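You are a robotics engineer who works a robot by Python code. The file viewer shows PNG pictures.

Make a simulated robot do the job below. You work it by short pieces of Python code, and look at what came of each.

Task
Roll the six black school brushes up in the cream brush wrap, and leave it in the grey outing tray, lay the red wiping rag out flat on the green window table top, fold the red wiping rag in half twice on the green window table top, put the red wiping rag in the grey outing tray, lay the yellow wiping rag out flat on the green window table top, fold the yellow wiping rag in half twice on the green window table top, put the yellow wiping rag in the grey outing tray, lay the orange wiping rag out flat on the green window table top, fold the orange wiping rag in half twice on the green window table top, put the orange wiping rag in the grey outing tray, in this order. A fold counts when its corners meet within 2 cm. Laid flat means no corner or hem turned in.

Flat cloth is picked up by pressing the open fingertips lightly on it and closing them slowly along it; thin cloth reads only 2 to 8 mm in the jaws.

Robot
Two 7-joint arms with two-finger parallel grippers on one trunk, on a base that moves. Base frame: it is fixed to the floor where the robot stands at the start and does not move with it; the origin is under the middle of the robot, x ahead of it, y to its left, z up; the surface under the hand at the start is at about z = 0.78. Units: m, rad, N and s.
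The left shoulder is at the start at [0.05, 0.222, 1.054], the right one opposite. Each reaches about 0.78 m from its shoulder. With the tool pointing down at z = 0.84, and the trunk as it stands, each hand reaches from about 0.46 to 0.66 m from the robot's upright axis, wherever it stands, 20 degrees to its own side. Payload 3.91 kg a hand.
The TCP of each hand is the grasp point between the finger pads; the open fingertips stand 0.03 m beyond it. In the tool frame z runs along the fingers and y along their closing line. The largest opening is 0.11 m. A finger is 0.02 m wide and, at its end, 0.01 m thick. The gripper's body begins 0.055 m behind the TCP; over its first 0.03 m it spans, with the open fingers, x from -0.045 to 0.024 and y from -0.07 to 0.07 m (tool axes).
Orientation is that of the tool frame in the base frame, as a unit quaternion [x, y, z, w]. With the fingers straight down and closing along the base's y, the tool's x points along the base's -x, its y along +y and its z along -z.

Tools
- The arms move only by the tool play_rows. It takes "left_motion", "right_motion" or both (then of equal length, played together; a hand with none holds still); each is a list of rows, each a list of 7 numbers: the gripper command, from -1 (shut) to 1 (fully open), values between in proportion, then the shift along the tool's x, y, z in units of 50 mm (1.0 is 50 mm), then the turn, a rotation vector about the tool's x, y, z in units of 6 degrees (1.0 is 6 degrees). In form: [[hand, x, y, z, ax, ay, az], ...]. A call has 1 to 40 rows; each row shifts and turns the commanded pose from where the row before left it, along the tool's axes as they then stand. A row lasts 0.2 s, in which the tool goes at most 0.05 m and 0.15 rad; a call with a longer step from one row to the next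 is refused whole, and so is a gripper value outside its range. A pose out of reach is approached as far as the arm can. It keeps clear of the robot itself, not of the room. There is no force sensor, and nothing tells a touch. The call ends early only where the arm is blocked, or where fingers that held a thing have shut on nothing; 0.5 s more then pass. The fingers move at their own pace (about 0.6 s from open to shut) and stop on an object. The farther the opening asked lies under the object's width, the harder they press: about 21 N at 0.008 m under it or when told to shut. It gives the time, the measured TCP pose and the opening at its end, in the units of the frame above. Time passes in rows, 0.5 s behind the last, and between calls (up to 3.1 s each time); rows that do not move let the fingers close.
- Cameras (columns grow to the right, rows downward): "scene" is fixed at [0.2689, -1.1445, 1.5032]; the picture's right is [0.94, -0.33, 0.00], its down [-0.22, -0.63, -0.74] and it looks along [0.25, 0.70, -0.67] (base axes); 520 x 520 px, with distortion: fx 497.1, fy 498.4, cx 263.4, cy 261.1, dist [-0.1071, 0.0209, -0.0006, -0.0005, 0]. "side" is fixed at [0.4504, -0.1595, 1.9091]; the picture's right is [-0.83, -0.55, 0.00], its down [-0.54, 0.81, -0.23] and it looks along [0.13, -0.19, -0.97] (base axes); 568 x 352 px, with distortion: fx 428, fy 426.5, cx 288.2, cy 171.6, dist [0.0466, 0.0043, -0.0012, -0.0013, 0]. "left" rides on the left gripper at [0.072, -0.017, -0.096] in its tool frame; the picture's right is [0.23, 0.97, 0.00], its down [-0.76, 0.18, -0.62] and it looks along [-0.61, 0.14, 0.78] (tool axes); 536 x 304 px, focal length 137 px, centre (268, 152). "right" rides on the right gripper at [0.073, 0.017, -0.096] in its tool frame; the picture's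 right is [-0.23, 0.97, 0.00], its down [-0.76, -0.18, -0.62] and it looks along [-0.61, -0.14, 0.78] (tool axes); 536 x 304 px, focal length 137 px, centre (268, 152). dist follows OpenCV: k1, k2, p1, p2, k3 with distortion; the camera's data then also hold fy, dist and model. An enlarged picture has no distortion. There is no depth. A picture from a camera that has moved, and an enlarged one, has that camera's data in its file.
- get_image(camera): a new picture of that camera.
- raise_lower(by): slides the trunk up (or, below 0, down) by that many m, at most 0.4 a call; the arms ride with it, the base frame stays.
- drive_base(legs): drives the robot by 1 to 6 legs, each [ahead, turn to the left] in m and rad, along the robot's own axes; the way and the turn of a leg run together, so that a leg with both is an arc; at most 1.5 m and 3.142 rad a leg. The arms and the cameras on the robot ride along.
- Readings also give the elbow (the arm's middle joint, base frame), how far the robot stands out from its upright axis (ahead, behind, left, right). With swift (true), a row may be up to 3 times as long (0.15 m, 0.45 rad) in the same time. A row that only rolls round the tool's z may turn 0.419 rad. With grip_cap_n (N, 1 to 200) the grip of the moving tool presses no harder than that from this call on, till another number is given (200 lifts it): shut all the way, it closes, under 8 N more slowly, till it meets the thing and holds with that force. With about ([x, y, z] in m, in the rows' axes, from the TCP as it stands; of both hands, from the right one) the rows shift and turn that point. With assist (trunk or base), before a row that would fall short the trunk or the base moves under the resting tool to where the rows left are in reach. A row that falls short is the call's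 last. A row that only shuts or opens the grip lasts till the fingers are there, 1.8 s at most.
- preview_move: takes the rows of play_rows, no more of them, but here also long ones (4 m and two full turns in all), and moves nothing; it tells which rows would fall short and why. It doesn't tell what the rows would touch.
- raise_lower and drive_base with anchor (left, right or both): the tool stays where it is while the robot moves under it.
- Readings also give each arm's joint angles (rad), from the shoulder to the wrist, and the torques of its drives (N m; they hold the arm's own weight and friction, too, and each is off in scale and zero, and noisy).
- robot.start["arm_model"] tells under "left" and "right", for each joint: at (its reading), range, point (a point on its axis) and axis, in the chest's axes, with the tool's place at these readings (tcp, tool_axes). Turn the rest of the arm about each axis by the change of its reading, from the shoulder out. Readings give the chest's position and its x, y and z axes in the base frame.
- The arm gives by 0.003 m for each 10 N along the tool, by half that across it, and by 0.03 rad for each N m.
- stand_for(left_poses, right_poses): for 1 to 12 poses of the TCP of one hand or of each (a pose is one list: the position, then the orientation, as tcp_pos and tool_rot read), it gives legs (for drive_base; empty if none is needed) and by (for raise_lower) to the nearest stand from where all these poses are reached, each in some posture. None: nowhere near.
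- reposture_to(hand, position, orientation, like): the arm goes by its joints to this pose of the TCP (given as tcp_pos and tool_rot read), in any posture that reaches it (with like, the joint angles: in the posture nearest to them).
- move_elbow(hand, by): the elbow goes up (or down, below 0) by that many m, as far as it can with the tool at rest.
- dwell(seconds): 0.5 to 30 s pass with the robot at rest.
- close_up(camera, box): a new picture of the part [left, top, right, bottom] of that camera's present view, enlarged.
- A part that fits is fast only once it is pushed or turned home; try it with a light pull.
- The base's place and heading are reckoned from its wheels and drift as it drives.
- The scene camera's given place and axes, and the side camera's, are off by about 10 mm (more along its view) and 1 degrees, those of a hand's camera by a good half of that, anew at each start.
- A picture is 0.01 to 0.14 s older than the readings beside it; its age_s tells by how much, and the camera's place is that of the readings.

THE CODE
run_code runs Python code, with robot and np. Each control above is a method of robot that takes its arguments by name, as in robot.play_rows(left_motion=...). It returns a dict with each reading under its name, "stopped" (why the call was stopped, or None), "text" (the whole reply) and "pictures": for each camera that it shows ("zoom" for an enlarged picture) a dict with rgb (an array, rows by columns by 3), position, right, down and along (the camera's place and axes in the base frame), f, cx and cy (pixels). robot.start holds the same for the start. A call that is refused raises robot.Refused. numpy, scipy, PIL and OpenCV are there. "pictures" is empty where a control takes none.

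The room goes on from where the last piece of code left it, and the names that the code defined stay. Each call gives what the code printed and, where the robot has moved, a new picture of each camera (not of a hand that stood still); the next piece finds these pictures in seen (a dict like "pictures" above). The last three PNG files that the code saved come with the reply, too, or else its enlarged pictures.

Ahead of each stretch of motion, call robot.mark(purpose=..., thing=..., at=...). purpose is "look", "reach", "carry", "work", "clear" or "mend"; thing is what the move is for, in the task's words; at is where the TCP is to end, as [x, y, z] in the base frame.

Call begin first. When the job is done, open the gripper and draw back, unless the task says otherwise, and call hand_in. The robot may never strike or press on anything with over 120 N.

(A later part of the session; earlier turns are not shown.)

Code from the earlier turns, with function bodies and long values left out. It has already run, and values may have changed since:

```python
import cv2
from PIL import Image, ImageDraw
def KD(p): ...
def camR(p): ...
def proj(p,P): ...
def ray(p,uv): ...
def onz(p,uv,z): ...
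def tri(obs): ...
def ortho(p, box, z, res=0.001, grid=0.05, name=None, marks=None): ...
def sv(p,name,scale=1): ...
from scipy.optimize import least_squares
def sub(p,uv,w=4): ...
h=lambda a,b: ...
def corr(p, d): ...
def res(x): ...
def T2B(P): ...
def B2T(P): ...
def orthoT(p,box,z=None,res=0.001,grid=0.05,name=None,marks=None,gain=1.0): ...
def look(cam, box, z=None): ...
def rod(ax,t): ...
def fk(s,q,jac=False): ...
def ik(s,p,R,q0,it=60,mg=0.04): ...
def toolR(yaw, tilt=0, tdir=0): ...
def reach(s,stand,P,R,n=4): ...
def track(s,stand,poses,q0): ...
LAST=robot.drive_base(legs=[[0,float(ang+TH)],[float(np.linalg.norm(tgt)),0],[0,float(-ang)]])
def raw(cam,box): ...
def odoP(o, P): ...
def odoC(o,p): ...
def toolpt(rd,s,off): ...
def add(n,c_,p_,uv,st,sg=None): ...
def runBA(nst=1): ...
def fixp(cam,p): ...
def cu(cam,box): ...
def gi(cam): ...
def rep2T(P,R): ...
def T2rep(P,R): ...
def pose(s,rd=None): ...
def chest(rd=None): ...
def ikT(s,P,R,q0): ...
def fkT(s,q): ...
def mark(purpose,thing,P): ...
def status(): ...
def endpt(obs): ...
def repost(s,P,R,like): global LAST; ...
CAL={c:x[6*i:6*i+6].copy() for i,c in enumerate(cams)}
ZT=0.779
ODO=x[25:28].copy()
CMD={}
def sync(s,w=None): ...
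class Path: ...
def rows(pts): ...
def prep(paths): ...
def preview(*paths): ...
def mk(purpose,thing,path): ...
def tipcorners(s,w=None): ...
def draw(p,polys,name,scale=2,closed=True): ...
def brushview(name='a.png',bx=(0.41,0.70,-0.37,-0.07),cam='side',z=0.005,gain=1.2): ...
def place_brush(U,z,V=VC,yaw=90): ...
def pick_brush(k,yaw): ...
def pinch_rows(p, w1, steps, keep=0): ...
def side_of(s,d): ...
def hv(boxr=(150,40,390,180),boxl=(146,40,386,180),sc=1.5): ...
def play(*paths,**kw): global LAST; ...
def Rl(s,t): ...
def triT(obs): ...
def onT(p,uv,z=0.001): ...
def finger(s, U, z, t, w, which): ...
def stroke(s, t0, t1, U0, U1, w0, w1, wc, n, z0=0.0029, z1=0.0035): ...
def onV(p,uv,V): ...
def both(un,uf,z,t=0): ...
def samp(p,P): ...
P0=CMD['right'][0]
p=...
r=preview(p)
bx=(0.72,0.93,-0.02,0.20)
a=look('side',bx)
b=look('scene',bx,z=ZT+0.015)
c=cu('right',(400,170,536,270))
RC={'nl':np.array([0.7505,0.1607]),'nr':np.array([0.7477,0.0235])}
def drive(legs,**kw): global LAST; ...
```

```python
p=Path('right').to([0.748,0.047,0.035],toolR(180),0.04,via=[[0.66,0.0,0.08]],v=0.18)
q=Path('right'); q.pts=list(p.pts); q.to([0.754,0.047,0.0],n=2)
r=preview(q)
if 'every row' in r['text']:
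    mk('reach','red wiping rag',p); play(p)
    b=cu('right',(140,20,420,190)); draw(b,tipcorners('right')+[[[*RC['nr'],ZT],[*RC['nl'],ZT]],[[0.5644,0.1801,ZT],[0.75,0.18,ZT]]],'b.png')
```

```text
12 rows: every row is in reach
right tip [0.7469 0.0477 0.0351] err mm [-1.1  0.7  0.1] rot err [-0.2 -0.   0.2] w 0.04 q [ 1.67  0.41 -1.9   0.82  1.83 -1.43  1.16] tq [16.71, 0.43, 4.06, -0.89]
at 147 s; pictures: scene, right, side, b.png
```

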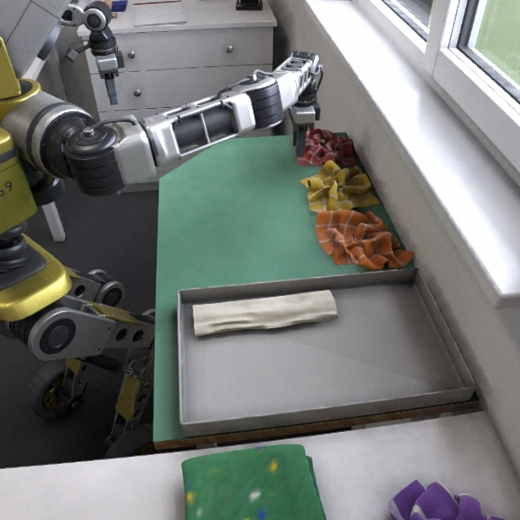

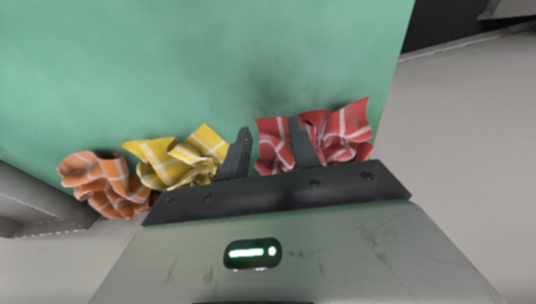

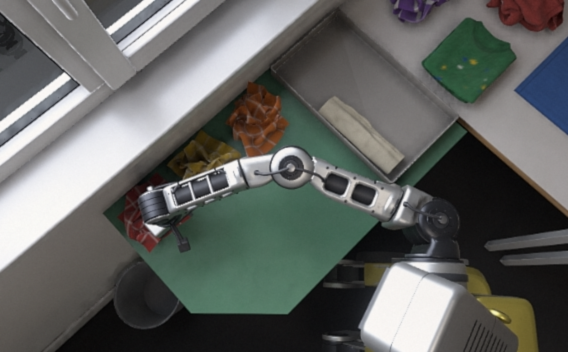

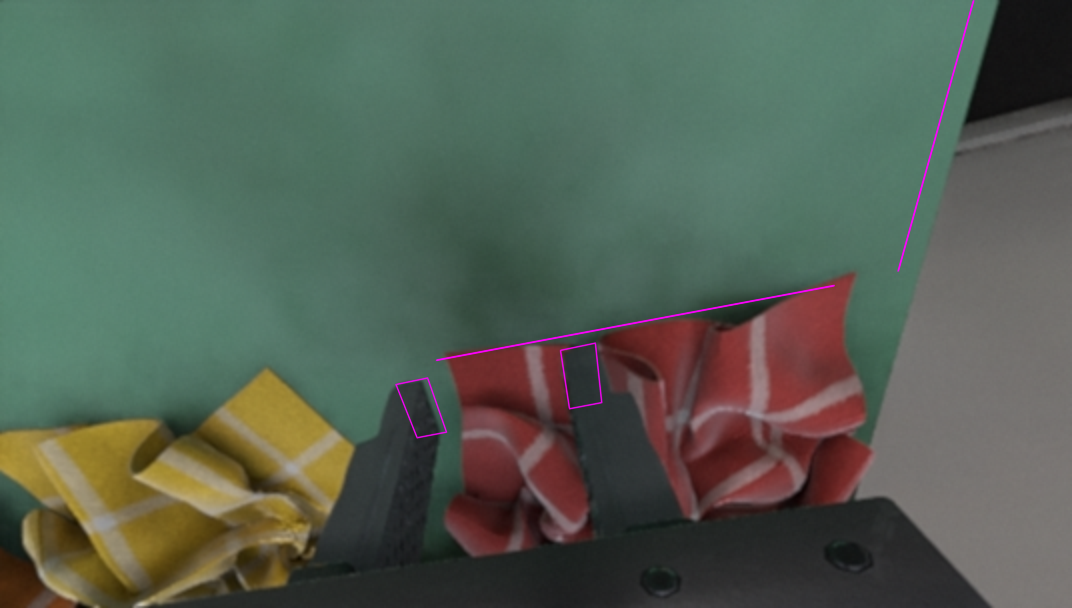

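```python
m=onT(b,[h(446,353),h(857,272),h(266,367)],0.0015); print(m, m[0,:2]-RC['nr'], m[1,:2]-RC['nl'])
print('table edge',onT(b,[h(997,0),h(912,275)],0))
cr=m[0]
def pinch(p,keep,w1=0.0125,steps=5):
    pinch_rows(p,w1,steps,keep); return p.grip(0).wait(1)
Q=np.array([cr[0]+0.0065,cr[1]+0.0045+0.019,0.0])
p=Path('right').to(Q+[0,0,0.008],w=0.038,via=[Q+[-0.002,0,0.03]],n=3).to(Q+[0,0,-0.0003],n=2).wait(1)
mk('reach','red wiping rag',p); play(p)
b=cu('right',(200,70,340,180)); sv(b,'b.png',2)
```

```text
[[ 0.7451  0.0281  0.0015]
 [ 0.7468  0.1661  0.0015]
 [ 0.736  -0.0388  0.0015]] [-0.0026  0.0046] [-0.0037  0.0054]
table edge [[0.6857 0.1856 0.    ]
 [0.7524 0.1847 0.    ]]
right tip [0.7509 0.0528 0.0034] err mm [-0.7  1.1  3.7] rot err [-0.2 -0.3  0.2] w 0.0372 q [ 1.59  0.36 -1.88  0.74  1.81 -1.39  1.12] tq [13.18, 0.24, 3.28, -0.03]
at 148 s; pictures: scene, right, side, b.png
```

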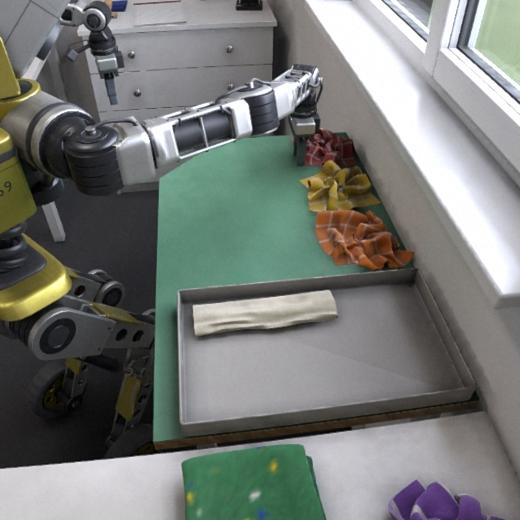

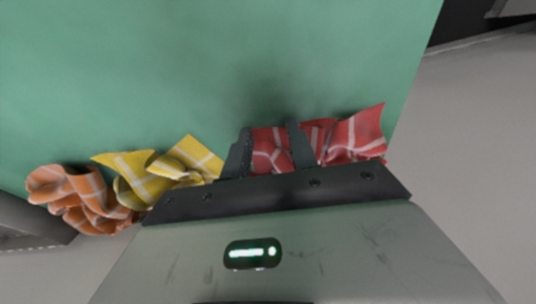

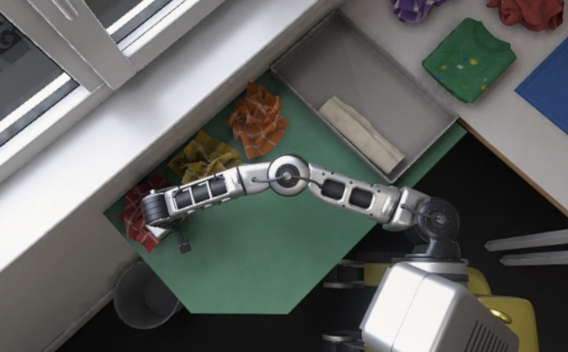

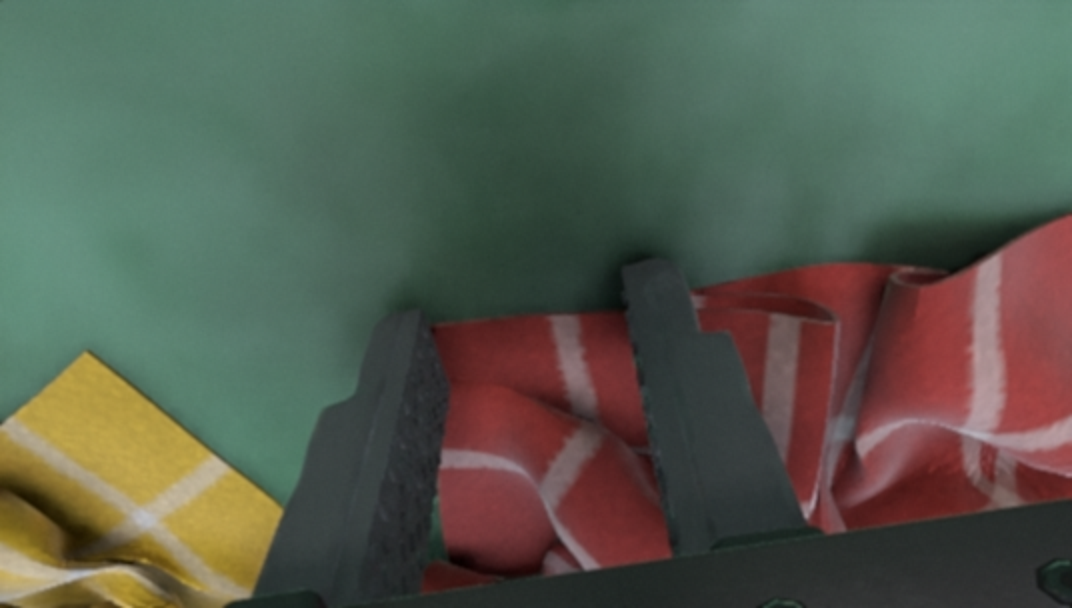

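```python
p=pinch(Path('right'),0); ok=play(p)
b=cu('right',(200,70,340,180)); sv(b,'b.png',1.5)
if LAST['right_grip_width']>0.001:
    p=Path('right').to([0.70,0.005,0.045],toolR(180,12,35),via=[CMD['right'][0]+[-0.015,-0.005,0.03]],n=6)
    mk('work','red wiping rag',p); play(p)
c=cu('right',(160,50,420,190)); sv(c,'c.png',2)
a=look('scene',(0.66,0.93,-0.03,0.2),z=ZT+0.02); sv(a,'a.png',1.5)
```

```text
right tip [0.7517 0.0527 0.0033] err mm [0.1 1.1 3.6] rot err [ 0.2 -0.4 -0.2] w 0.004 q [ 1.6   0.37 -1.88  0.74  1.81 -1.38  1.13] tq [12.99, -0.27, 2.96, -0.1]
right tip [0.7241 0.0316 0.0309] err mm [ 24.1  26.6 -14.1] rot err [-3.3  4.5  0.1] w 0.0 q [ 1.72  0.59 -1.91  1.24  1.69 -1.3   1.4 ] tq [15.57, -0.9, 5.76, -0.47]
STOPPED stopped in row 4 (right hand): the held thing left the tool; the commanded pose is now the measured one time_s: 156.5
left_tcp_pos: [0.3149, 0.1865, 0.9092]
left_tool_rot: [-0.019, 1.0, 0.0, 0.0]
left_grip_width: 0.0409
left_joint angles: [2.175, 0.93, -2.155, 1.946, 1.871, -1.375, 0.353]
left_joint torques: [9.39, -2.83, 5.09, -1.22, -0.19, 0.01, -0.08]
left_elbow: [0.039, 0.256, 1.149]
right_tcp_pos: [0.7066, -0.1256, 0.8397]
right_tool_rot: [0.104, 0.993, 0.026, 0.049]
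right_grip_width: 0.0
right_joint angles: [1.717, 0.588, -1.908, 1.236, 1.691, -1.297, 1.401]
right_joint torques: [15.57, -0.9, 5.76, -0.47, -0.18, 0.0, 0.13]
right_elbow: [0.56, -0.387, 1.081]
right joints allow a turn about the tool's z of: [1.571, -4.363]
trunk travel left (down, up): [-0.291, 0.191]
robot x, y, heading: [0.1005, -0.2421, 0.567]
stands out: [0.62, 0.29, 0.52, 0.44]
chest position: [0.1015, -0.2389, 1.0495]
chest axes: [[0.8429, 0.5381, 0.0], [-0.5381, 0.8429, 0.0001], [0.0, -0.0001, 1.0]]
stopped in row 4 (right hand): the held thing left the tool; the commanded pose is now the measured one
at 157 s; pictures: scene, right, side, b.png, c.png, a.png
```

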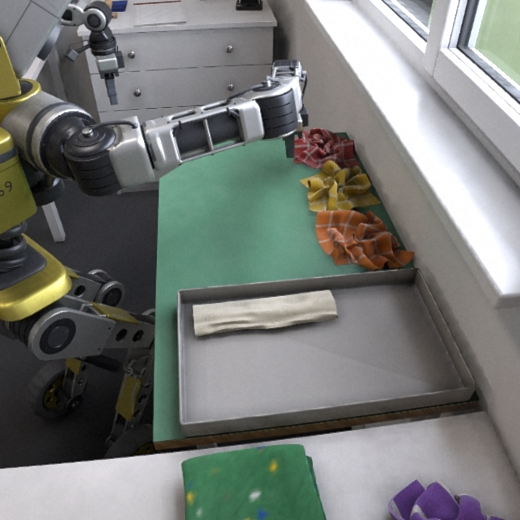

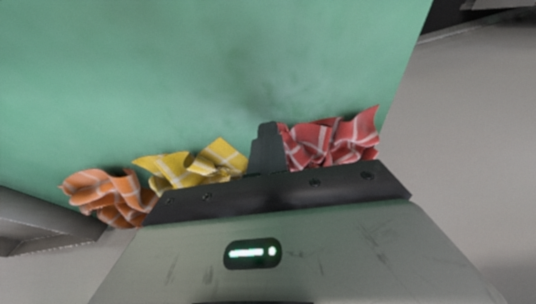

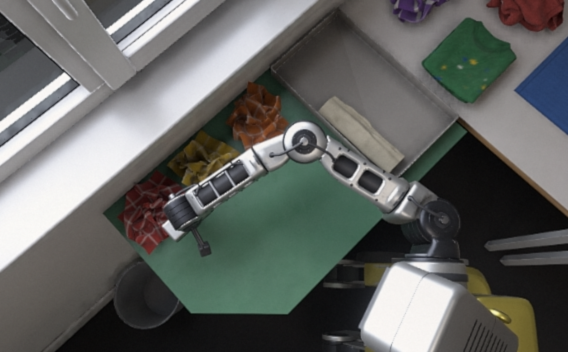

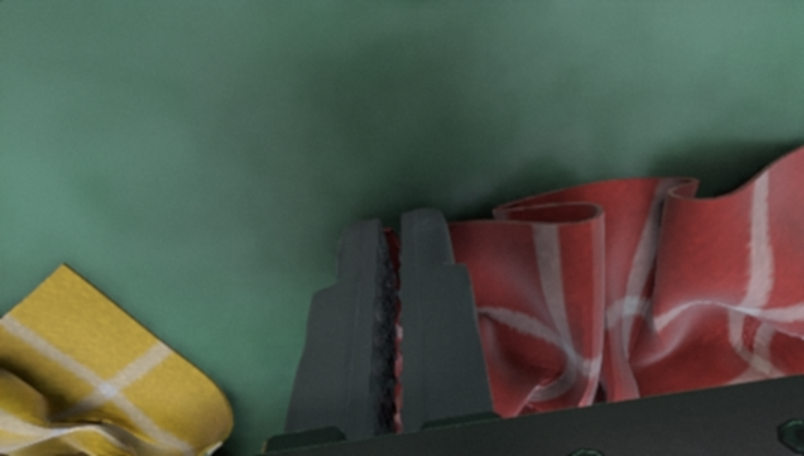

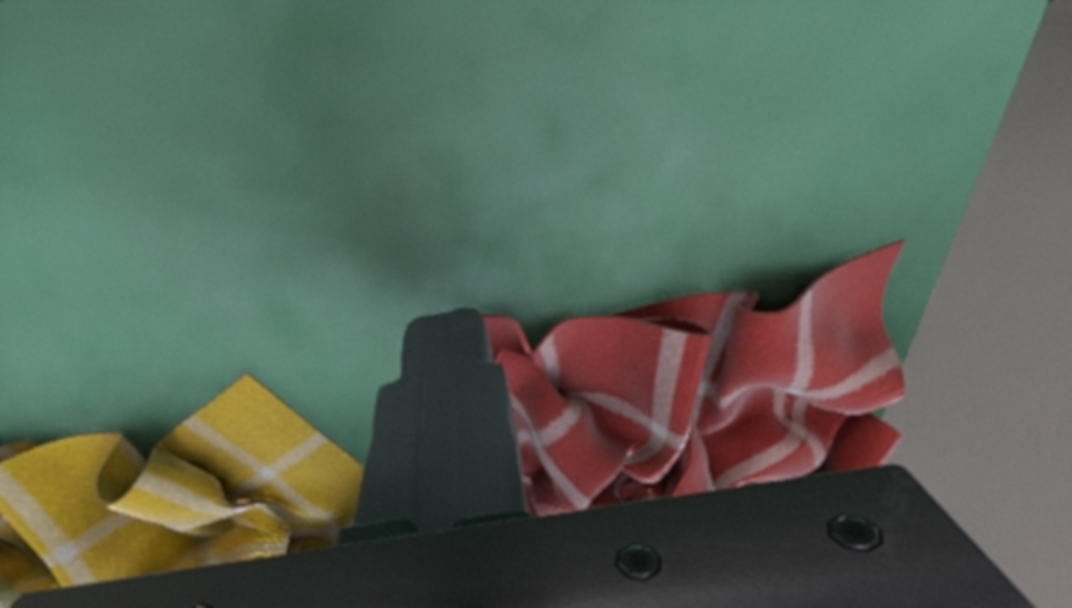

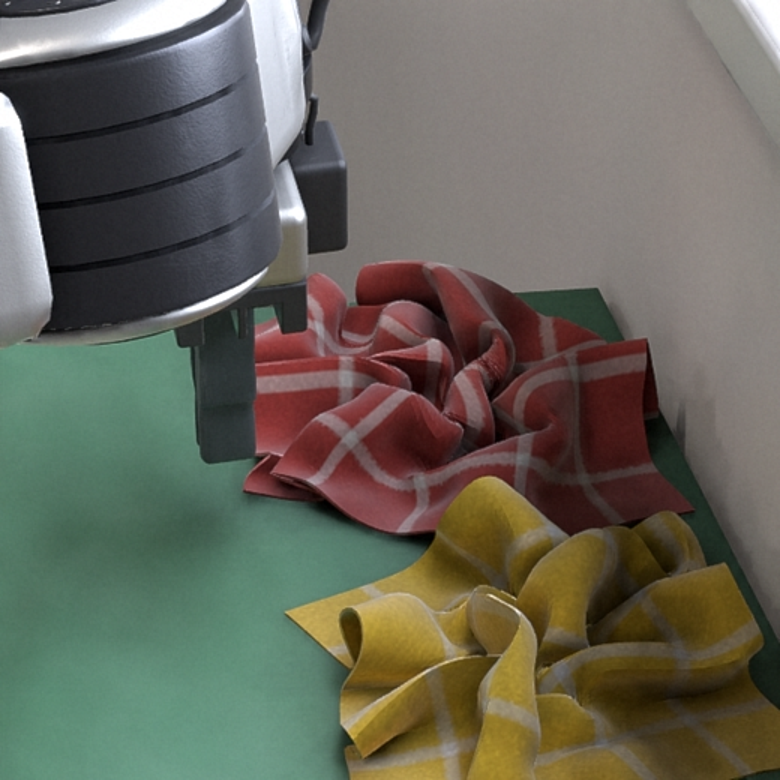

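```python
a=look('scene',(0.72,0.81,0.01,0.09),z=ZT+0.01); sv(a,'a.png',2)
c=cu('right',(262,105,332,175)); sv(c,'c.png',2)
print(onT(a,[(0,0)],0)); status()
```

```text
[[0.733  0.1721 0.    ]]
left tcp [0.2729 0.2528 0.9092] tip [0.2729 0.2528 0.8792] z [ 0.  0. -1.] yaw -165.7 w 0.0409 q [ 2.17  0.93 -2.15  1.95  1.87 -1.38  0.35] tq [9.39, -2.83, 5.09, -1.22, -0.19, 0.01, -0.08] elb z 1.149
right tcp [0.7213 0.0298 0.8397] tip [0.7241 0.0316 0.8099] z [ 0.09  0.06 -0.99] yaw 180.0 w 0.0 q [ 1.72  0.59 -1.91  1.24  1.69 -1.3   1.4 ] tq [15.57, -0.9, 5.76, -0.47, -0.18, 0.0, 0.13] elb z 1.081
t 156.5 stopped stopped in row 4 (right hand): the held thing left the tool; the commanded pose is now the measured one chest [ 0.1535 -0.2079  1.0495]
at 157 s; pictures: a.png, c.png
```

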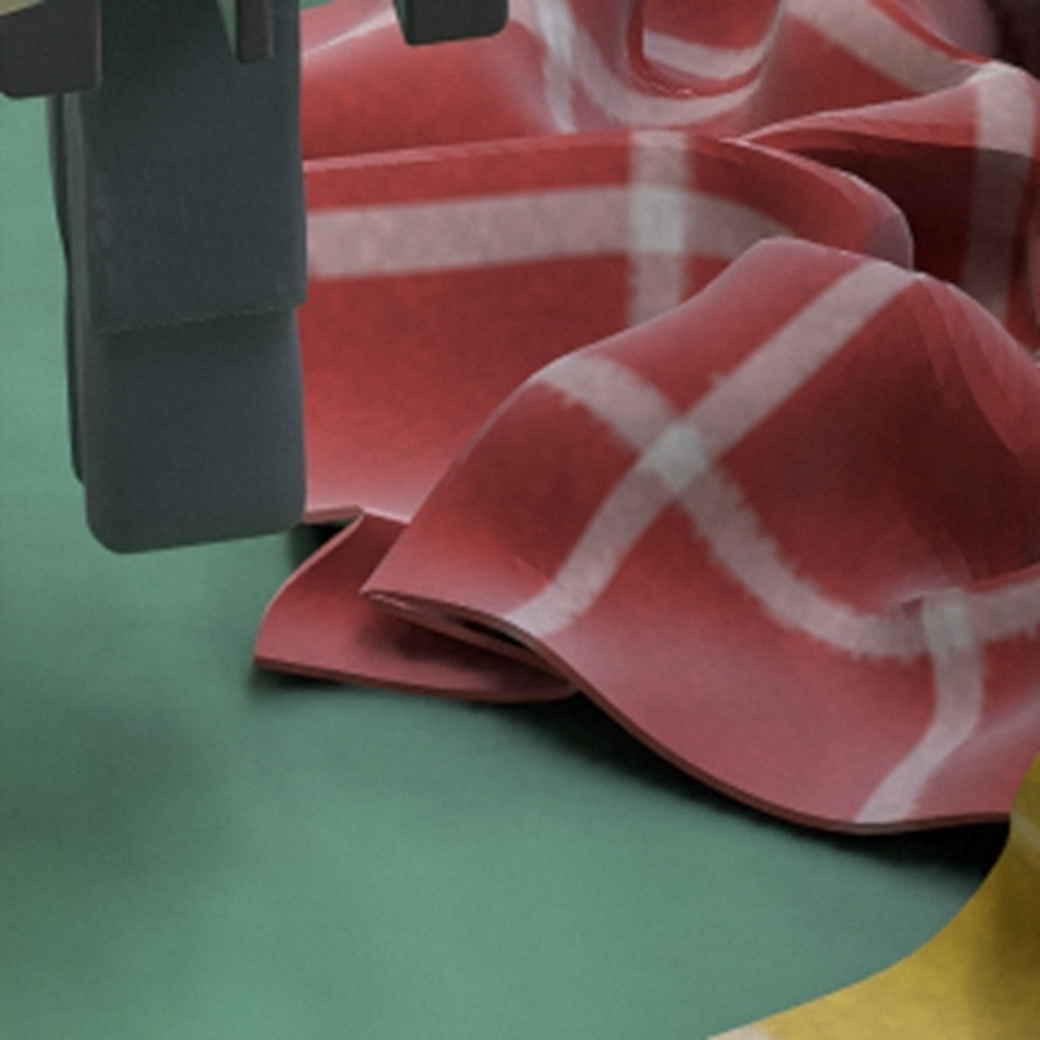

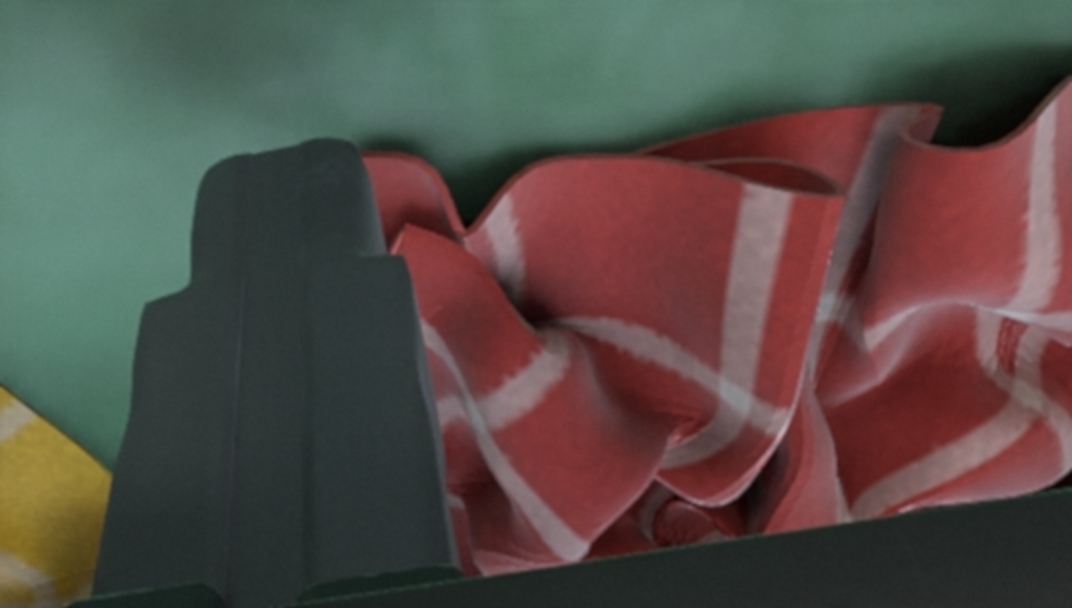

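```python
ODO[2]-=0.0088
for s in('left','right'): sync(s)
c=cu('right',(262,105,332,175))
print('lobe',triT([(a,h(362,595)),(c,h(405,226))]),'tent',triT([(a,h(360,513)),(c,h(466,233))]))
print('corner',onT(a,[h(255,661),h(578,690)],0.002),onT(a,[h(255,661)],0.005),'hem',onT(c,[h(365,153),h(600,155)],0.002))
print(CMD['right'][0])
```

```text
lobe (array([0.7481, 0.04  , 0.0074]), array([0.0001, 0.0001])) tent (array([0.7491, 0.0485, 0.0114]), array([0.0002, 0.0002]))
corner [[0.7373 0.0379 0.002 ]
 [0.7683 0.029  0.002 ]] [[0.7363 0.0333 0.005 ]] hem [[0.7373 0.0364 0.002 ]
 [0.7473 0.071  0.002 ]]
[0.7262 0.0266 0.0309]
at 157 s; pictures: 271_zoom.png
```

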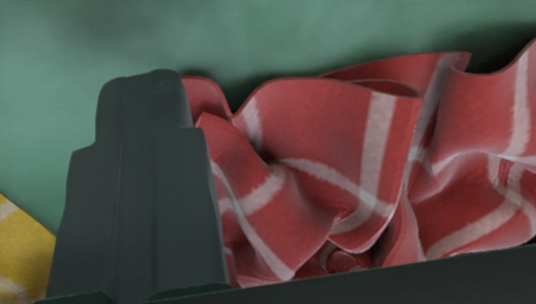

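```python
p=Path('right').to([0.7355,0.036,0.008],toolR(180),0,via=[[0.734,0.035,0.025]],n=3).to([0.7355,0.036,0.0002],n=2).wait(1).to([0.678,0.008,0.0002],n=7).to([0.676,0.012,0.03],w=0.04,n=4,wt=(0.4,1))
mk('mend','red wiping rag',p); play(p)
c=cu('right',(190,70,400,190)); sv(c,'c.png',2)
a=look('scene',(0.66,0.83,-0.02,0.12),z=ZT+0.01); sv(a,'a.png',1.5)
```

```text
right tip [0.6757 0.012  0.0297] err mm [-0.3  0.  -0.3] rot err [ 0. -0.  0.] w 0.04 q [ 1.72  0.61 -1.89  1.37  1.74 -1.37  1.49] tq [14.46, -0.9, 6.2, -0.61]
at 160 s; pictures: scene, right, side, c.png, a.png
```

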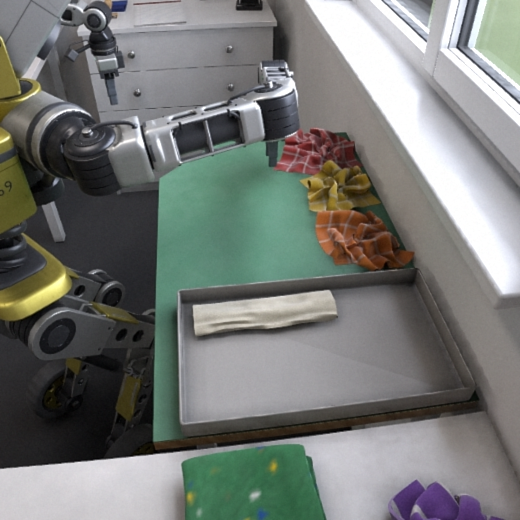

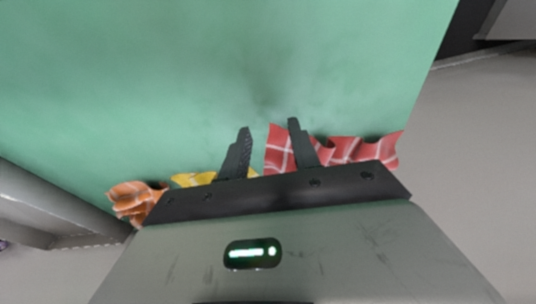

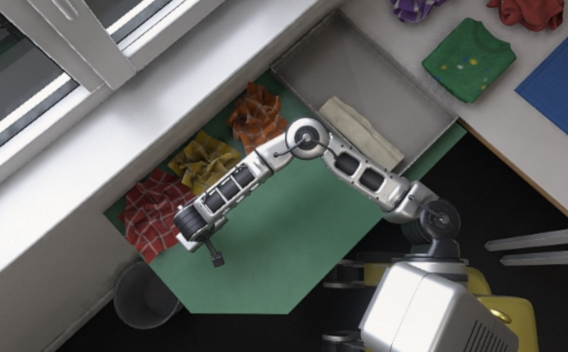

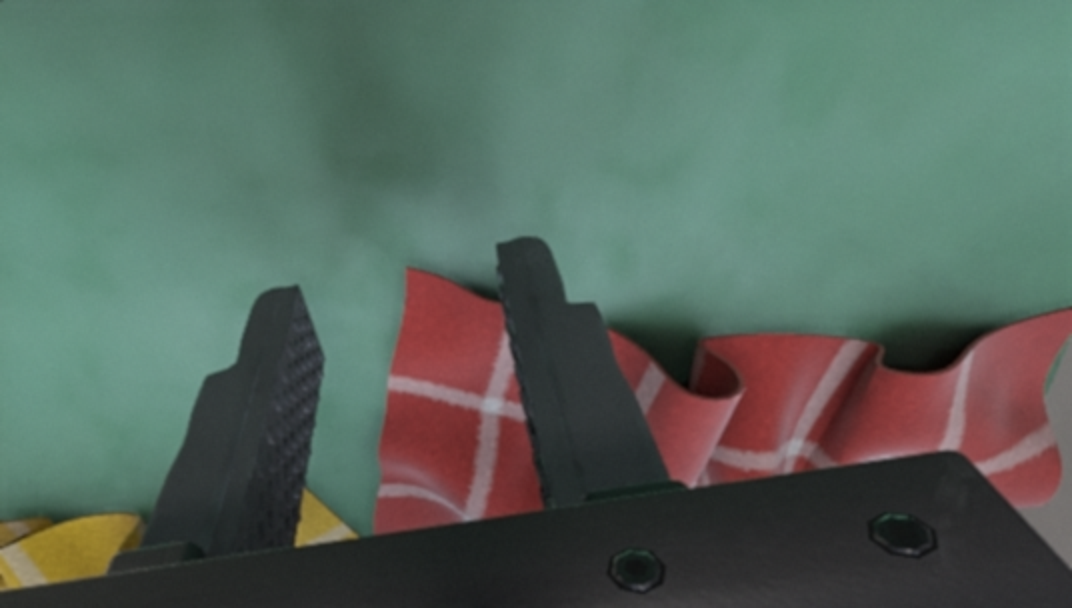

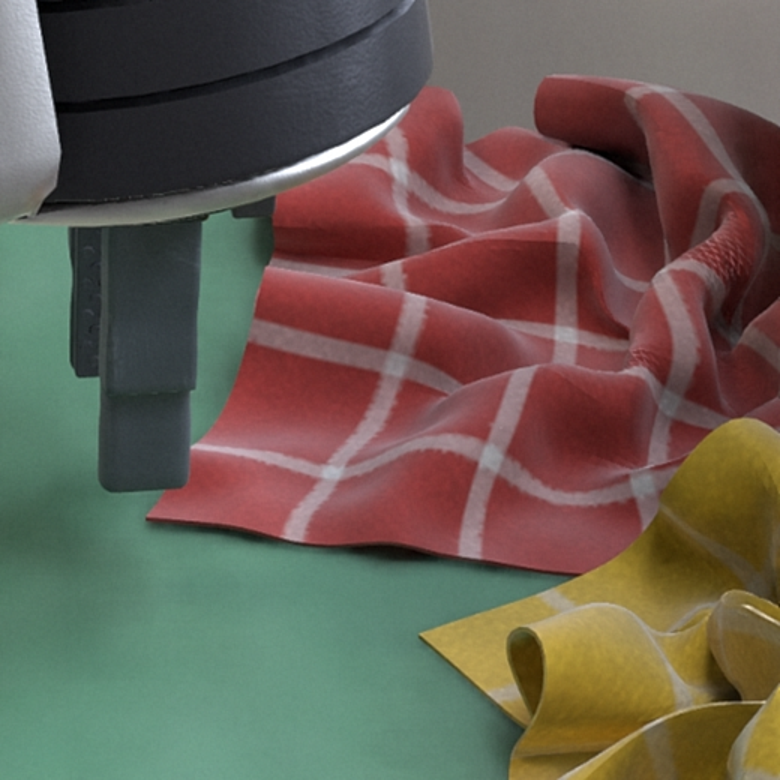

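```python
m=onT(c,[h(407,267),h(388,382),h(377,490),h(497,300)],0.002); m2=onT(a,[(146/1.5,518/1.5),(292/1.5,541/1.5),(470/1.5,558/1.5),(195/1.5,443/1.5)],0.002); print(m,m2)
cr=m[0]; ds=m[2]-m[0]; ds/=np.linalg.norm(ds); ang=np.degrees(np.arctan2(ds[1],ds[0])); print(ang)
dn=np.array([-ds[1],ds[0],0])
Q=cr+ds*0.0135+dn*(0.005+0.02); Q[2]=0
p=Path('right').to(Q+[0,0,0.008],toolR(180+ang),0.04,via=[Q+[0,0,0.032]],n=4).to(Q+[0,0,0.0],n=2).wait(1)
mk('reach','red wiping rag',p); play(p)
b=cu('right',(200,70,340,180)); sv(b,'b.png',1.5)
p=pinch(Path('right'),0); ok=play(p)
c=cu('right',(200,70,340,180)); sv(c,'c.png',1.5)
a=look('scene',(0.66,0.76,-0.01,0.07),z=ZT+0.01); sv(a,'a.png',1.5)
```

```text
[[ 0.6805  0.0104  0.002 ]
 [ 0.7141 -0.0025  0.002 ]
 [ 0.7551 -0.0159  0.002 ]
 [ 0.6948  0.0312  0.002 ]] [[ 0.6814  0.0109  0.002 ]
 [ 0.7148 -0.003   0.002 ]
 [ 0.7559 -0.0152  0.002 ]
 [ 0.6981  0.0422  0.002 ]]
-19.49256860685918
right tip [0.7017 0.0302 0.0028] err mm [0.1 0.7 2.8] rot err [ 0.3 -0.1 -0. ] w 0.04 q [ 1.66  0.52 -1.92  1.17  1.77 -1.32  1.72] tq [12.99, 0.16, 4.62, -0.31]
right tip [0.7015 0.0299 0.0027] err mm [-0.1  0.4  2.7] rot err [ 0.1 -0.2 -0. ] w 0.0031 q [ 1.66  0.52 -1.92  1.17  1.76 -1.32  1.72] tq [12.49, 0.31, 4.11, -0.66]
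at 169 s; pictures: scene, right, side, b.png, c.png, a.png
```

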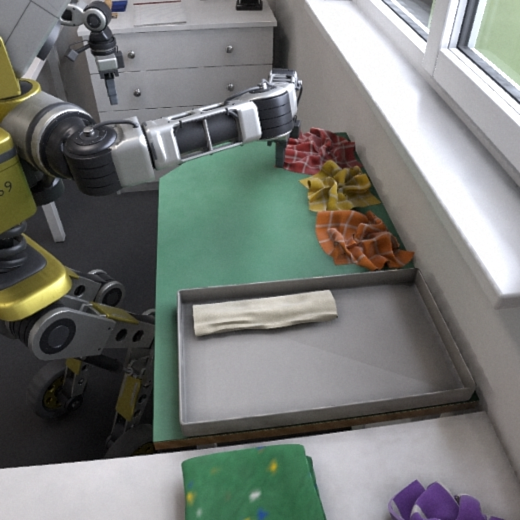

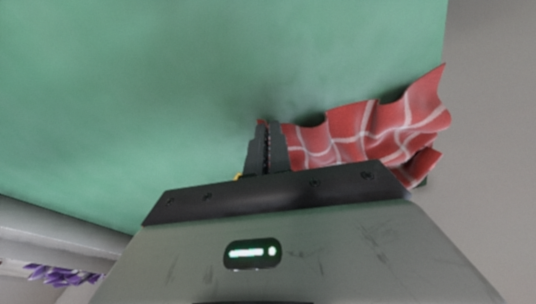

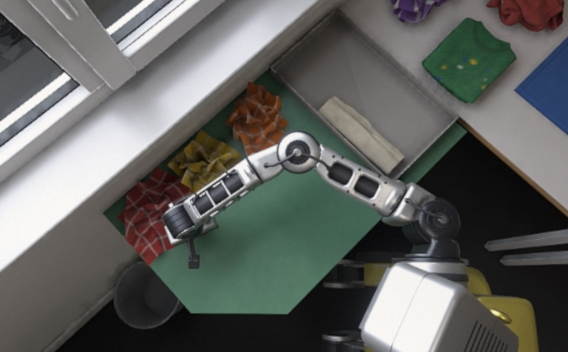

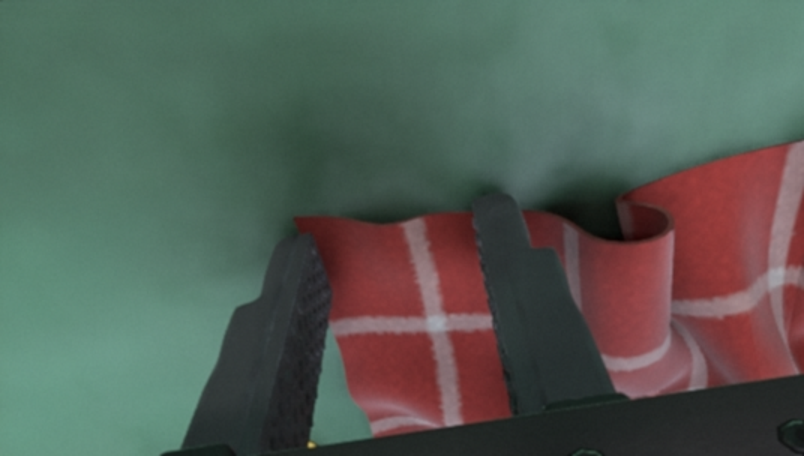

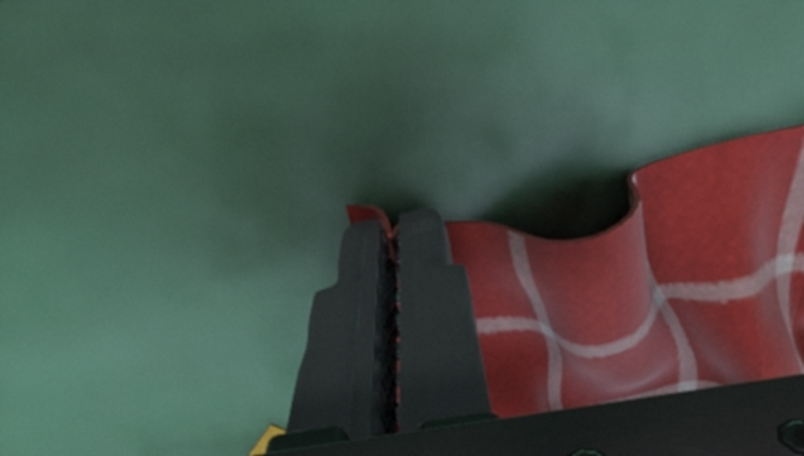

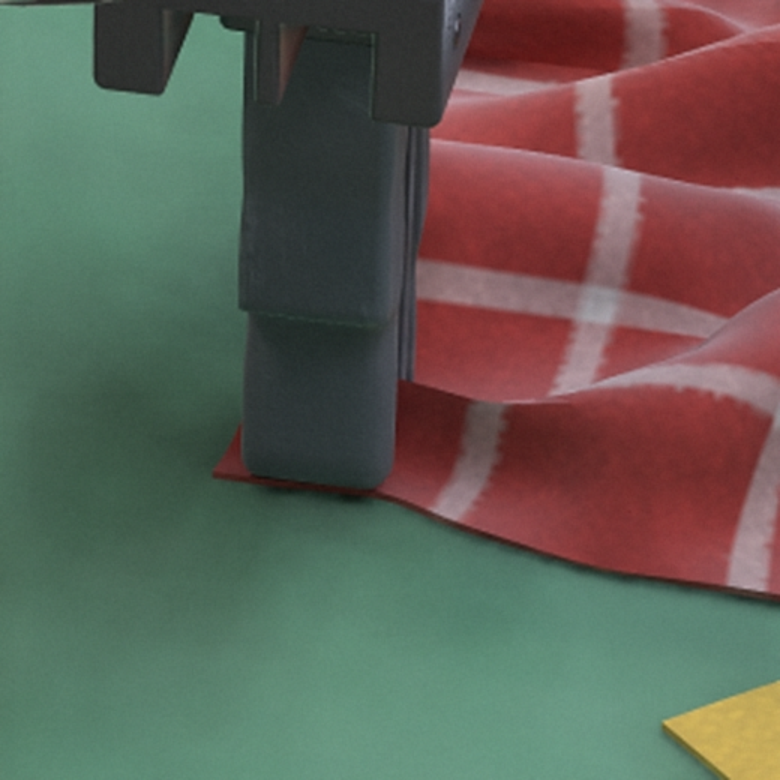

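```python
p=Path('right').to([0.675,-0.005,0.045],toolR(168,22,40),via=[CMD['right'][0]+[0,0,0.035]],n=7,rt=(0.2,1))
mk('work','red wiping rag',p); ok=play(p)
if ok and LAST['right_grip_width']>0.001:
    mark('reach','red wiping rag',[0.56,0.04,ZT+0.13])
    drive([[0,float(np.radians(-44))]],anchor='right'); status()
bx=(0.62,0.93,-0.08,0.20)
a=look('side',bx); orthoT(a,bx,z=ZT+0.002,res=0.00035,grid=0.02,name='a.png',gain=1.8)
b=look('scene',bx,z=ZT+0.015); sv(b,'b.png',2)
```

```text
right tip [ 0.6745 -0.0046  0.0452] err mm [-0.5  0.4  0.2] rot err [ 0.   0.3 -0.2] w 0.0025 q [ 1.85  0.83 -2.    1.85  1.34 -1.13  2.07] tq [11.83, -0.51, 6.51, -0.49]
chest [ 0.1534 -0.2079  1.0494] heading 0.0 None
left tcp [0.5614 0.0372 0.9089] tip [0.5614 0.037  0.8789] z [ 0.   -0.01 -1.  ] yaw 149.3 w 0.0403 q [ 2.17  0.94 -2.15  1.95  1.87 -1.38  0.34] tq [9.37, -3.45, 6.15, -1.64, -0.13, 1.13, 0.07] elb z 1.147
right tcp [ 0.6695 -0.0163  0.8513] tip [ 0.678  -0.0087  0.8236] z [ 0.28  0.25 -0.92] yaw 166.1 w 0.0025 q [ 1.61 -0.32 -1.75  0.84  1.56 -1.1   1.4 ] tq [14.1, -3.16, 6.23, 1.76, 0.38, 0.71, 0.34] elb z 1.058
t 180.4 stopped None chest [ 0.1534 -0.2079  1.0494]
at 180 s; pictures: scene, right, left, side, a.png, b.png
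```

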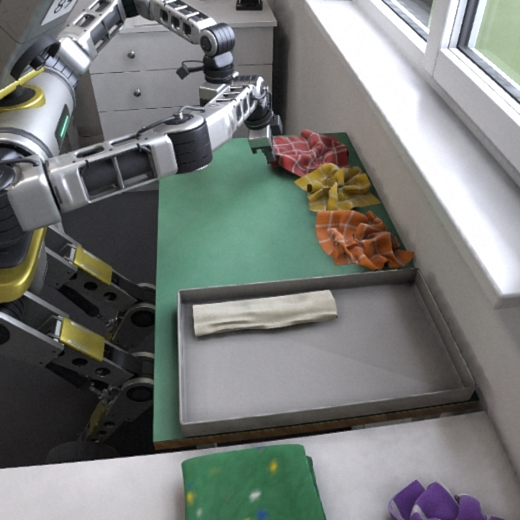

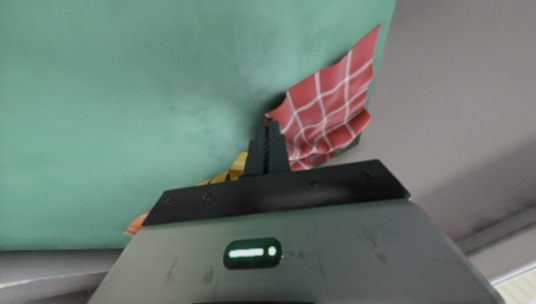

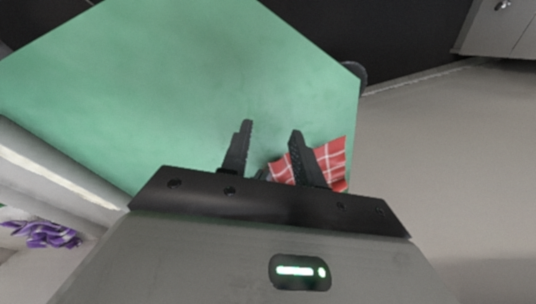

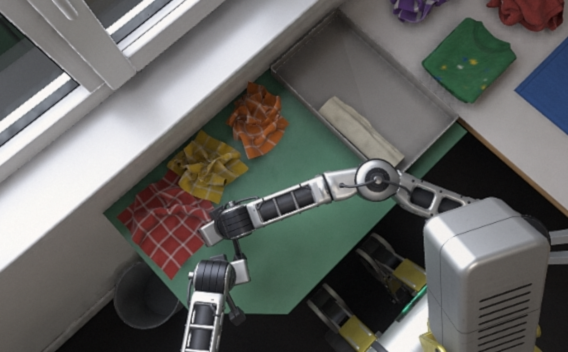

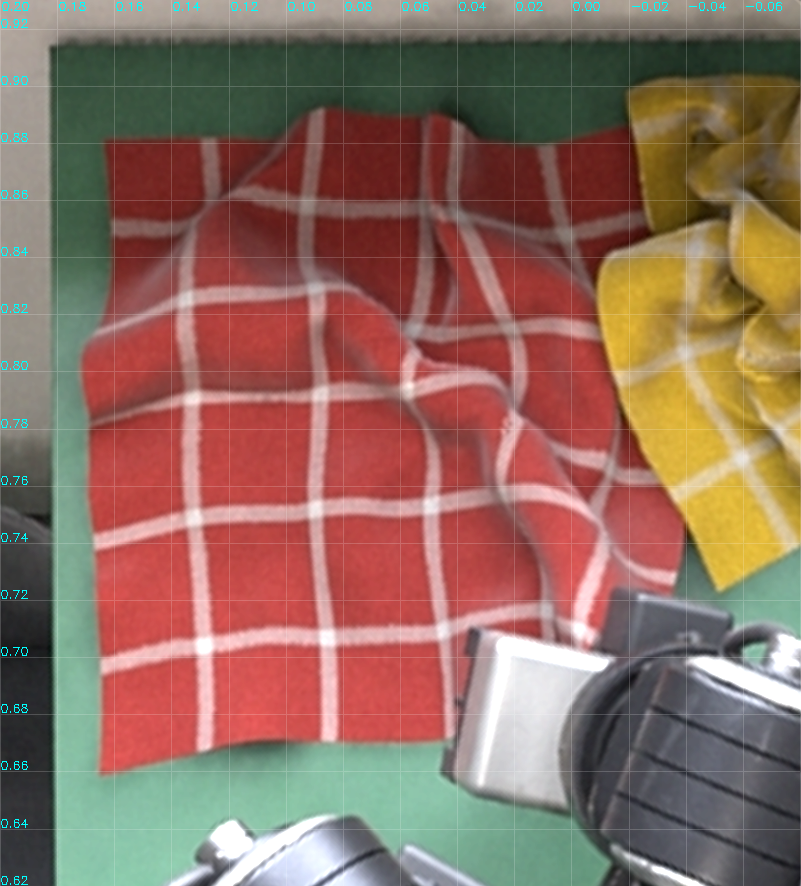

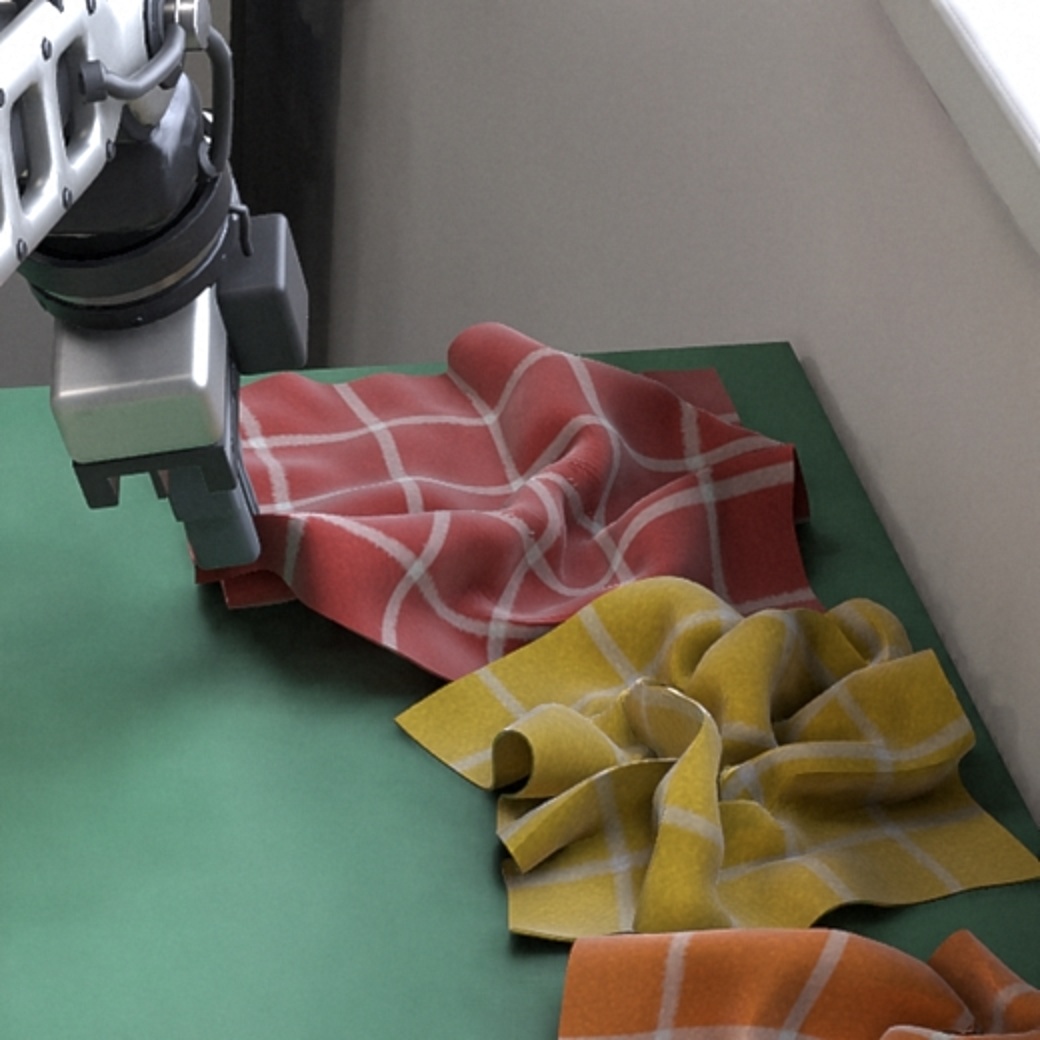

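```python
P,R=pose('right'); print('right cam',P+R@np.array([0.073,0.017,-0.096]))
CMD['left']=(CMD['left'][0],CMD['left'][1],0.04)
P0=CMD['left'][0]
p=Path('left').to([0.668,0.14,0.03],toolR(180),0.04,via=[P0+[-0.01,0.10,0.0],[0.62,0.145,0.085]],v=0.15,rt=(0.25,1))
mk('mend','red wiping rag',p); play(p); status()
c=cu('left',(150,40,400,190)); draw(c,tipcorners('left')+[[[0.659,0.165,ZT],[0.74,0.167,ZT]],[[0.5644,0.1801,ZT],[0.75,0.18,ZT]]],'c.png')
```

```text
right cam [ 0.576  -0.0077  0.9289]
left tip [0.6685 0.1392 0.0312] err mm [ 0.5 -0.8  1.2] rot err [0.3 0.4 0.4] w 0.0409 q [ 1.87  0.86 -2.12  1.34  1.84 -1.31  0.4 ] tq [12.57, -1.6, 5.13, -1.5]
left tcp [0.6687 0.139  0.8402] tip [0.6685 0.1392 0.8102] z [-0.01  0.01 -1.  ] yaw -179.6 w 0.0409 q [ 1.87  0.86 -2.12  1.34  1.84 -1.31  0.4 ] tq [12.57, -1.6, 5.13, -1.5, -0.26, 0.07, -0.08] elb z 1.1
right tcp [ 0.6669 -0.0144  0.8515] tip [ 0.6755 -0.0071  0.8237] z [ 0.29  0.24 -0.93] yaw 165.8 w 0.0025 q [ 1.62 -0.33 -1.76  0.84  1.56 -1.1   1.42] tq [13.98, 0.47, 4.8, -0.64, -0.19, 0.34, 0.04] elb z 1.059
t 182.3 stopped None chest [ 0.1534 -0.208   1.0499]
at 182 s; pictures: scene, left, side, c.png
```

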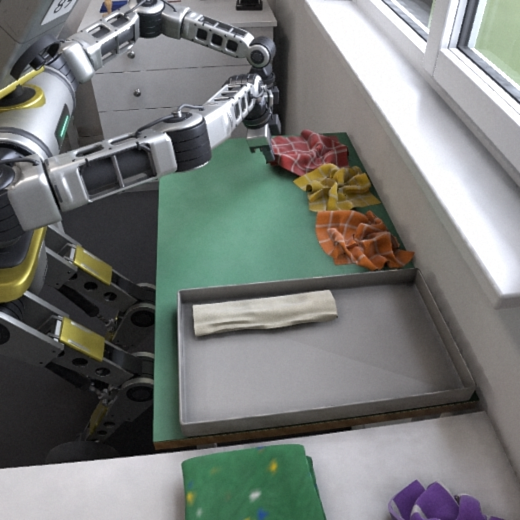

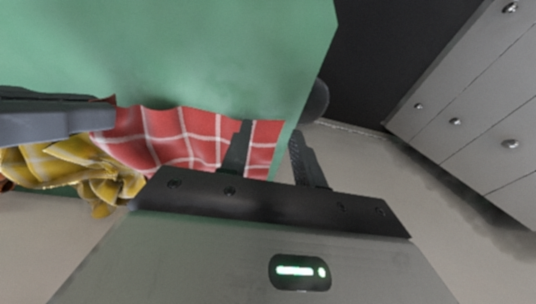

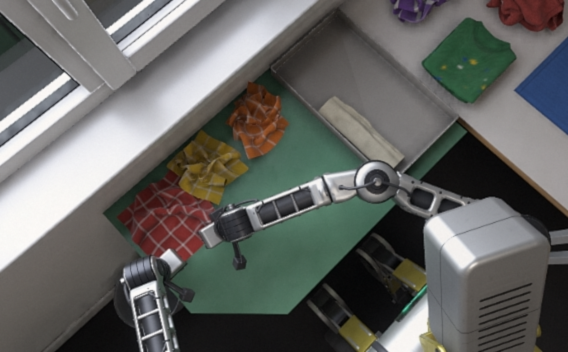

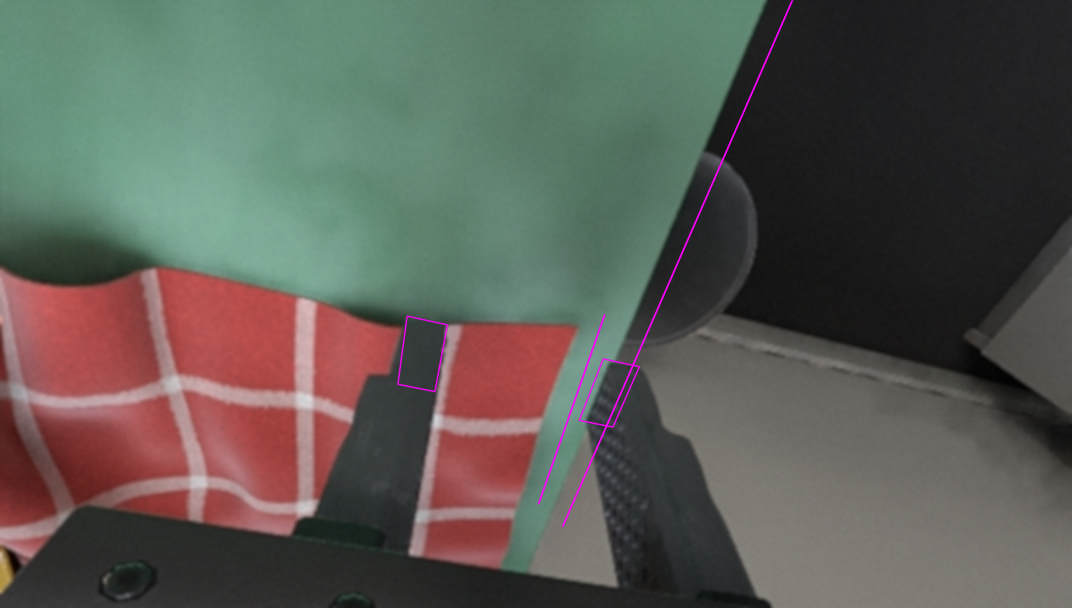

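```python
EDG=[((0.5644,0.1801),(0.9148,0.1798)),((0.3961,0.0098),(0.5644,0.1801)),((0.3968,-0.68),(0.3961,0.0098))]
def relocate(cams_=('left','right'),show='a.png',rng_=0.02,apply=True):
    global ODO
    data=[]; ims=[]
    for cam in cams_:
        p0=robot.get_image(camera=cam)['pictures'][cam]; p=fixp(cam,p0); im=np.asarray(p['rgb']).astype(np.float32); vis=np.ascontiguousarray(cv2.resize(np.asarray(p['rgb'],np.uint8),None,fx=2,fy=2))
        gr=im[...,1]-im[...,0]
        for A,B in EDG:
            A=np.array(A);B=np.array(B); t=(B-A)/np.linalg.norm(B-A); n=np.array([-t[1],t[0]])
            if n@(np.array([0.65,-0.2])-A)>0: n=-n
            for f in np.arange(0.012,np.linalg.norm(B-A)-0.012,0.006):
                ss=np.arange(-rng_,rng_,0.0004); P=np.c_[A+t*f+ss[:,None]*n,np.full(len(ss),ZT)]
                uv=proj(p,T2B(P))
                if uv.min()<2 or uv[:,0].max()>533 or uv[:,1].max()>200: continue
                if np.linalg.norm(uv[0]-uv[-1])<8: continue
                g=cv2.remap(gr,(uv[:,0:1]-.5).astype(np.float32),(uv[:,1:2]-.5).astype(np.float32),cv2.INTER_LINEAR)[:,0]
                if g[-8:].max()>12 or g.max()<25: continue
                k=np.where(g>0.5*np.median(g[g>20]))[0]
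                if len(k)<8: continue
                k=k[-1]
                if g[max(0,k-8):k].min()<12: continue
                data.append((corr(p0,CAL[cam]),uv[k],A,n)); cv2.circle(vis,tuple(int(v) for v in uv[k]*2),2,(255,0,255),-1)
        ims.append(vis)
    def res(o):
        return np.r_[[ (B2T(onz(odoC(o,p),uv,ZT))[:2]-A)@n/0.001 for p,uv,A,n in data],(o-ODO)/np.array([0.004,0.004,0.02])]
    sol=least_squares(res,ODO.copy(),loss='cauchy',f_scale=1.5,x_scale=[.001,.001,.002])
    print('points',len(data),'inliers',int((np.abs(sol.fun[:-3])<2).sum()),'ODO',ODO,'->',sol.x)
    if show: Image.fromarray(np.vstack(ims)).save(show)
    if apply:
        old=ODO.copy(); rep={s:T2rep(CMD[s][0]+[0,0,ZT],CMD[s][1]) for s in CMD}; ODO=sol.x.copy()
        for s in CMD: P,R=rep2T(*rep[s]); CMD[s]=(P-[0,0,ZT],R,CMD[s][2])
relocate()
c=cu('left',(150,40,400,190)); print(onT(c,[h(578,325),h(535,425),h(505,567),h(305,297)],0.002))
```

```text
points 51 inliers 51 ODO [ 0.0031  0.0026 -0.0165] -> [ 0.0035  0.0045 -0.0085]
[[0.6604 0.1637 0.002 ]
 [0.6995 0.1613 0.002 ]
 [0.7743 0.1695 0.002 ]
 [0.6715 0.0828 0.002 ]]
at 182 s; pictures: a.png
```

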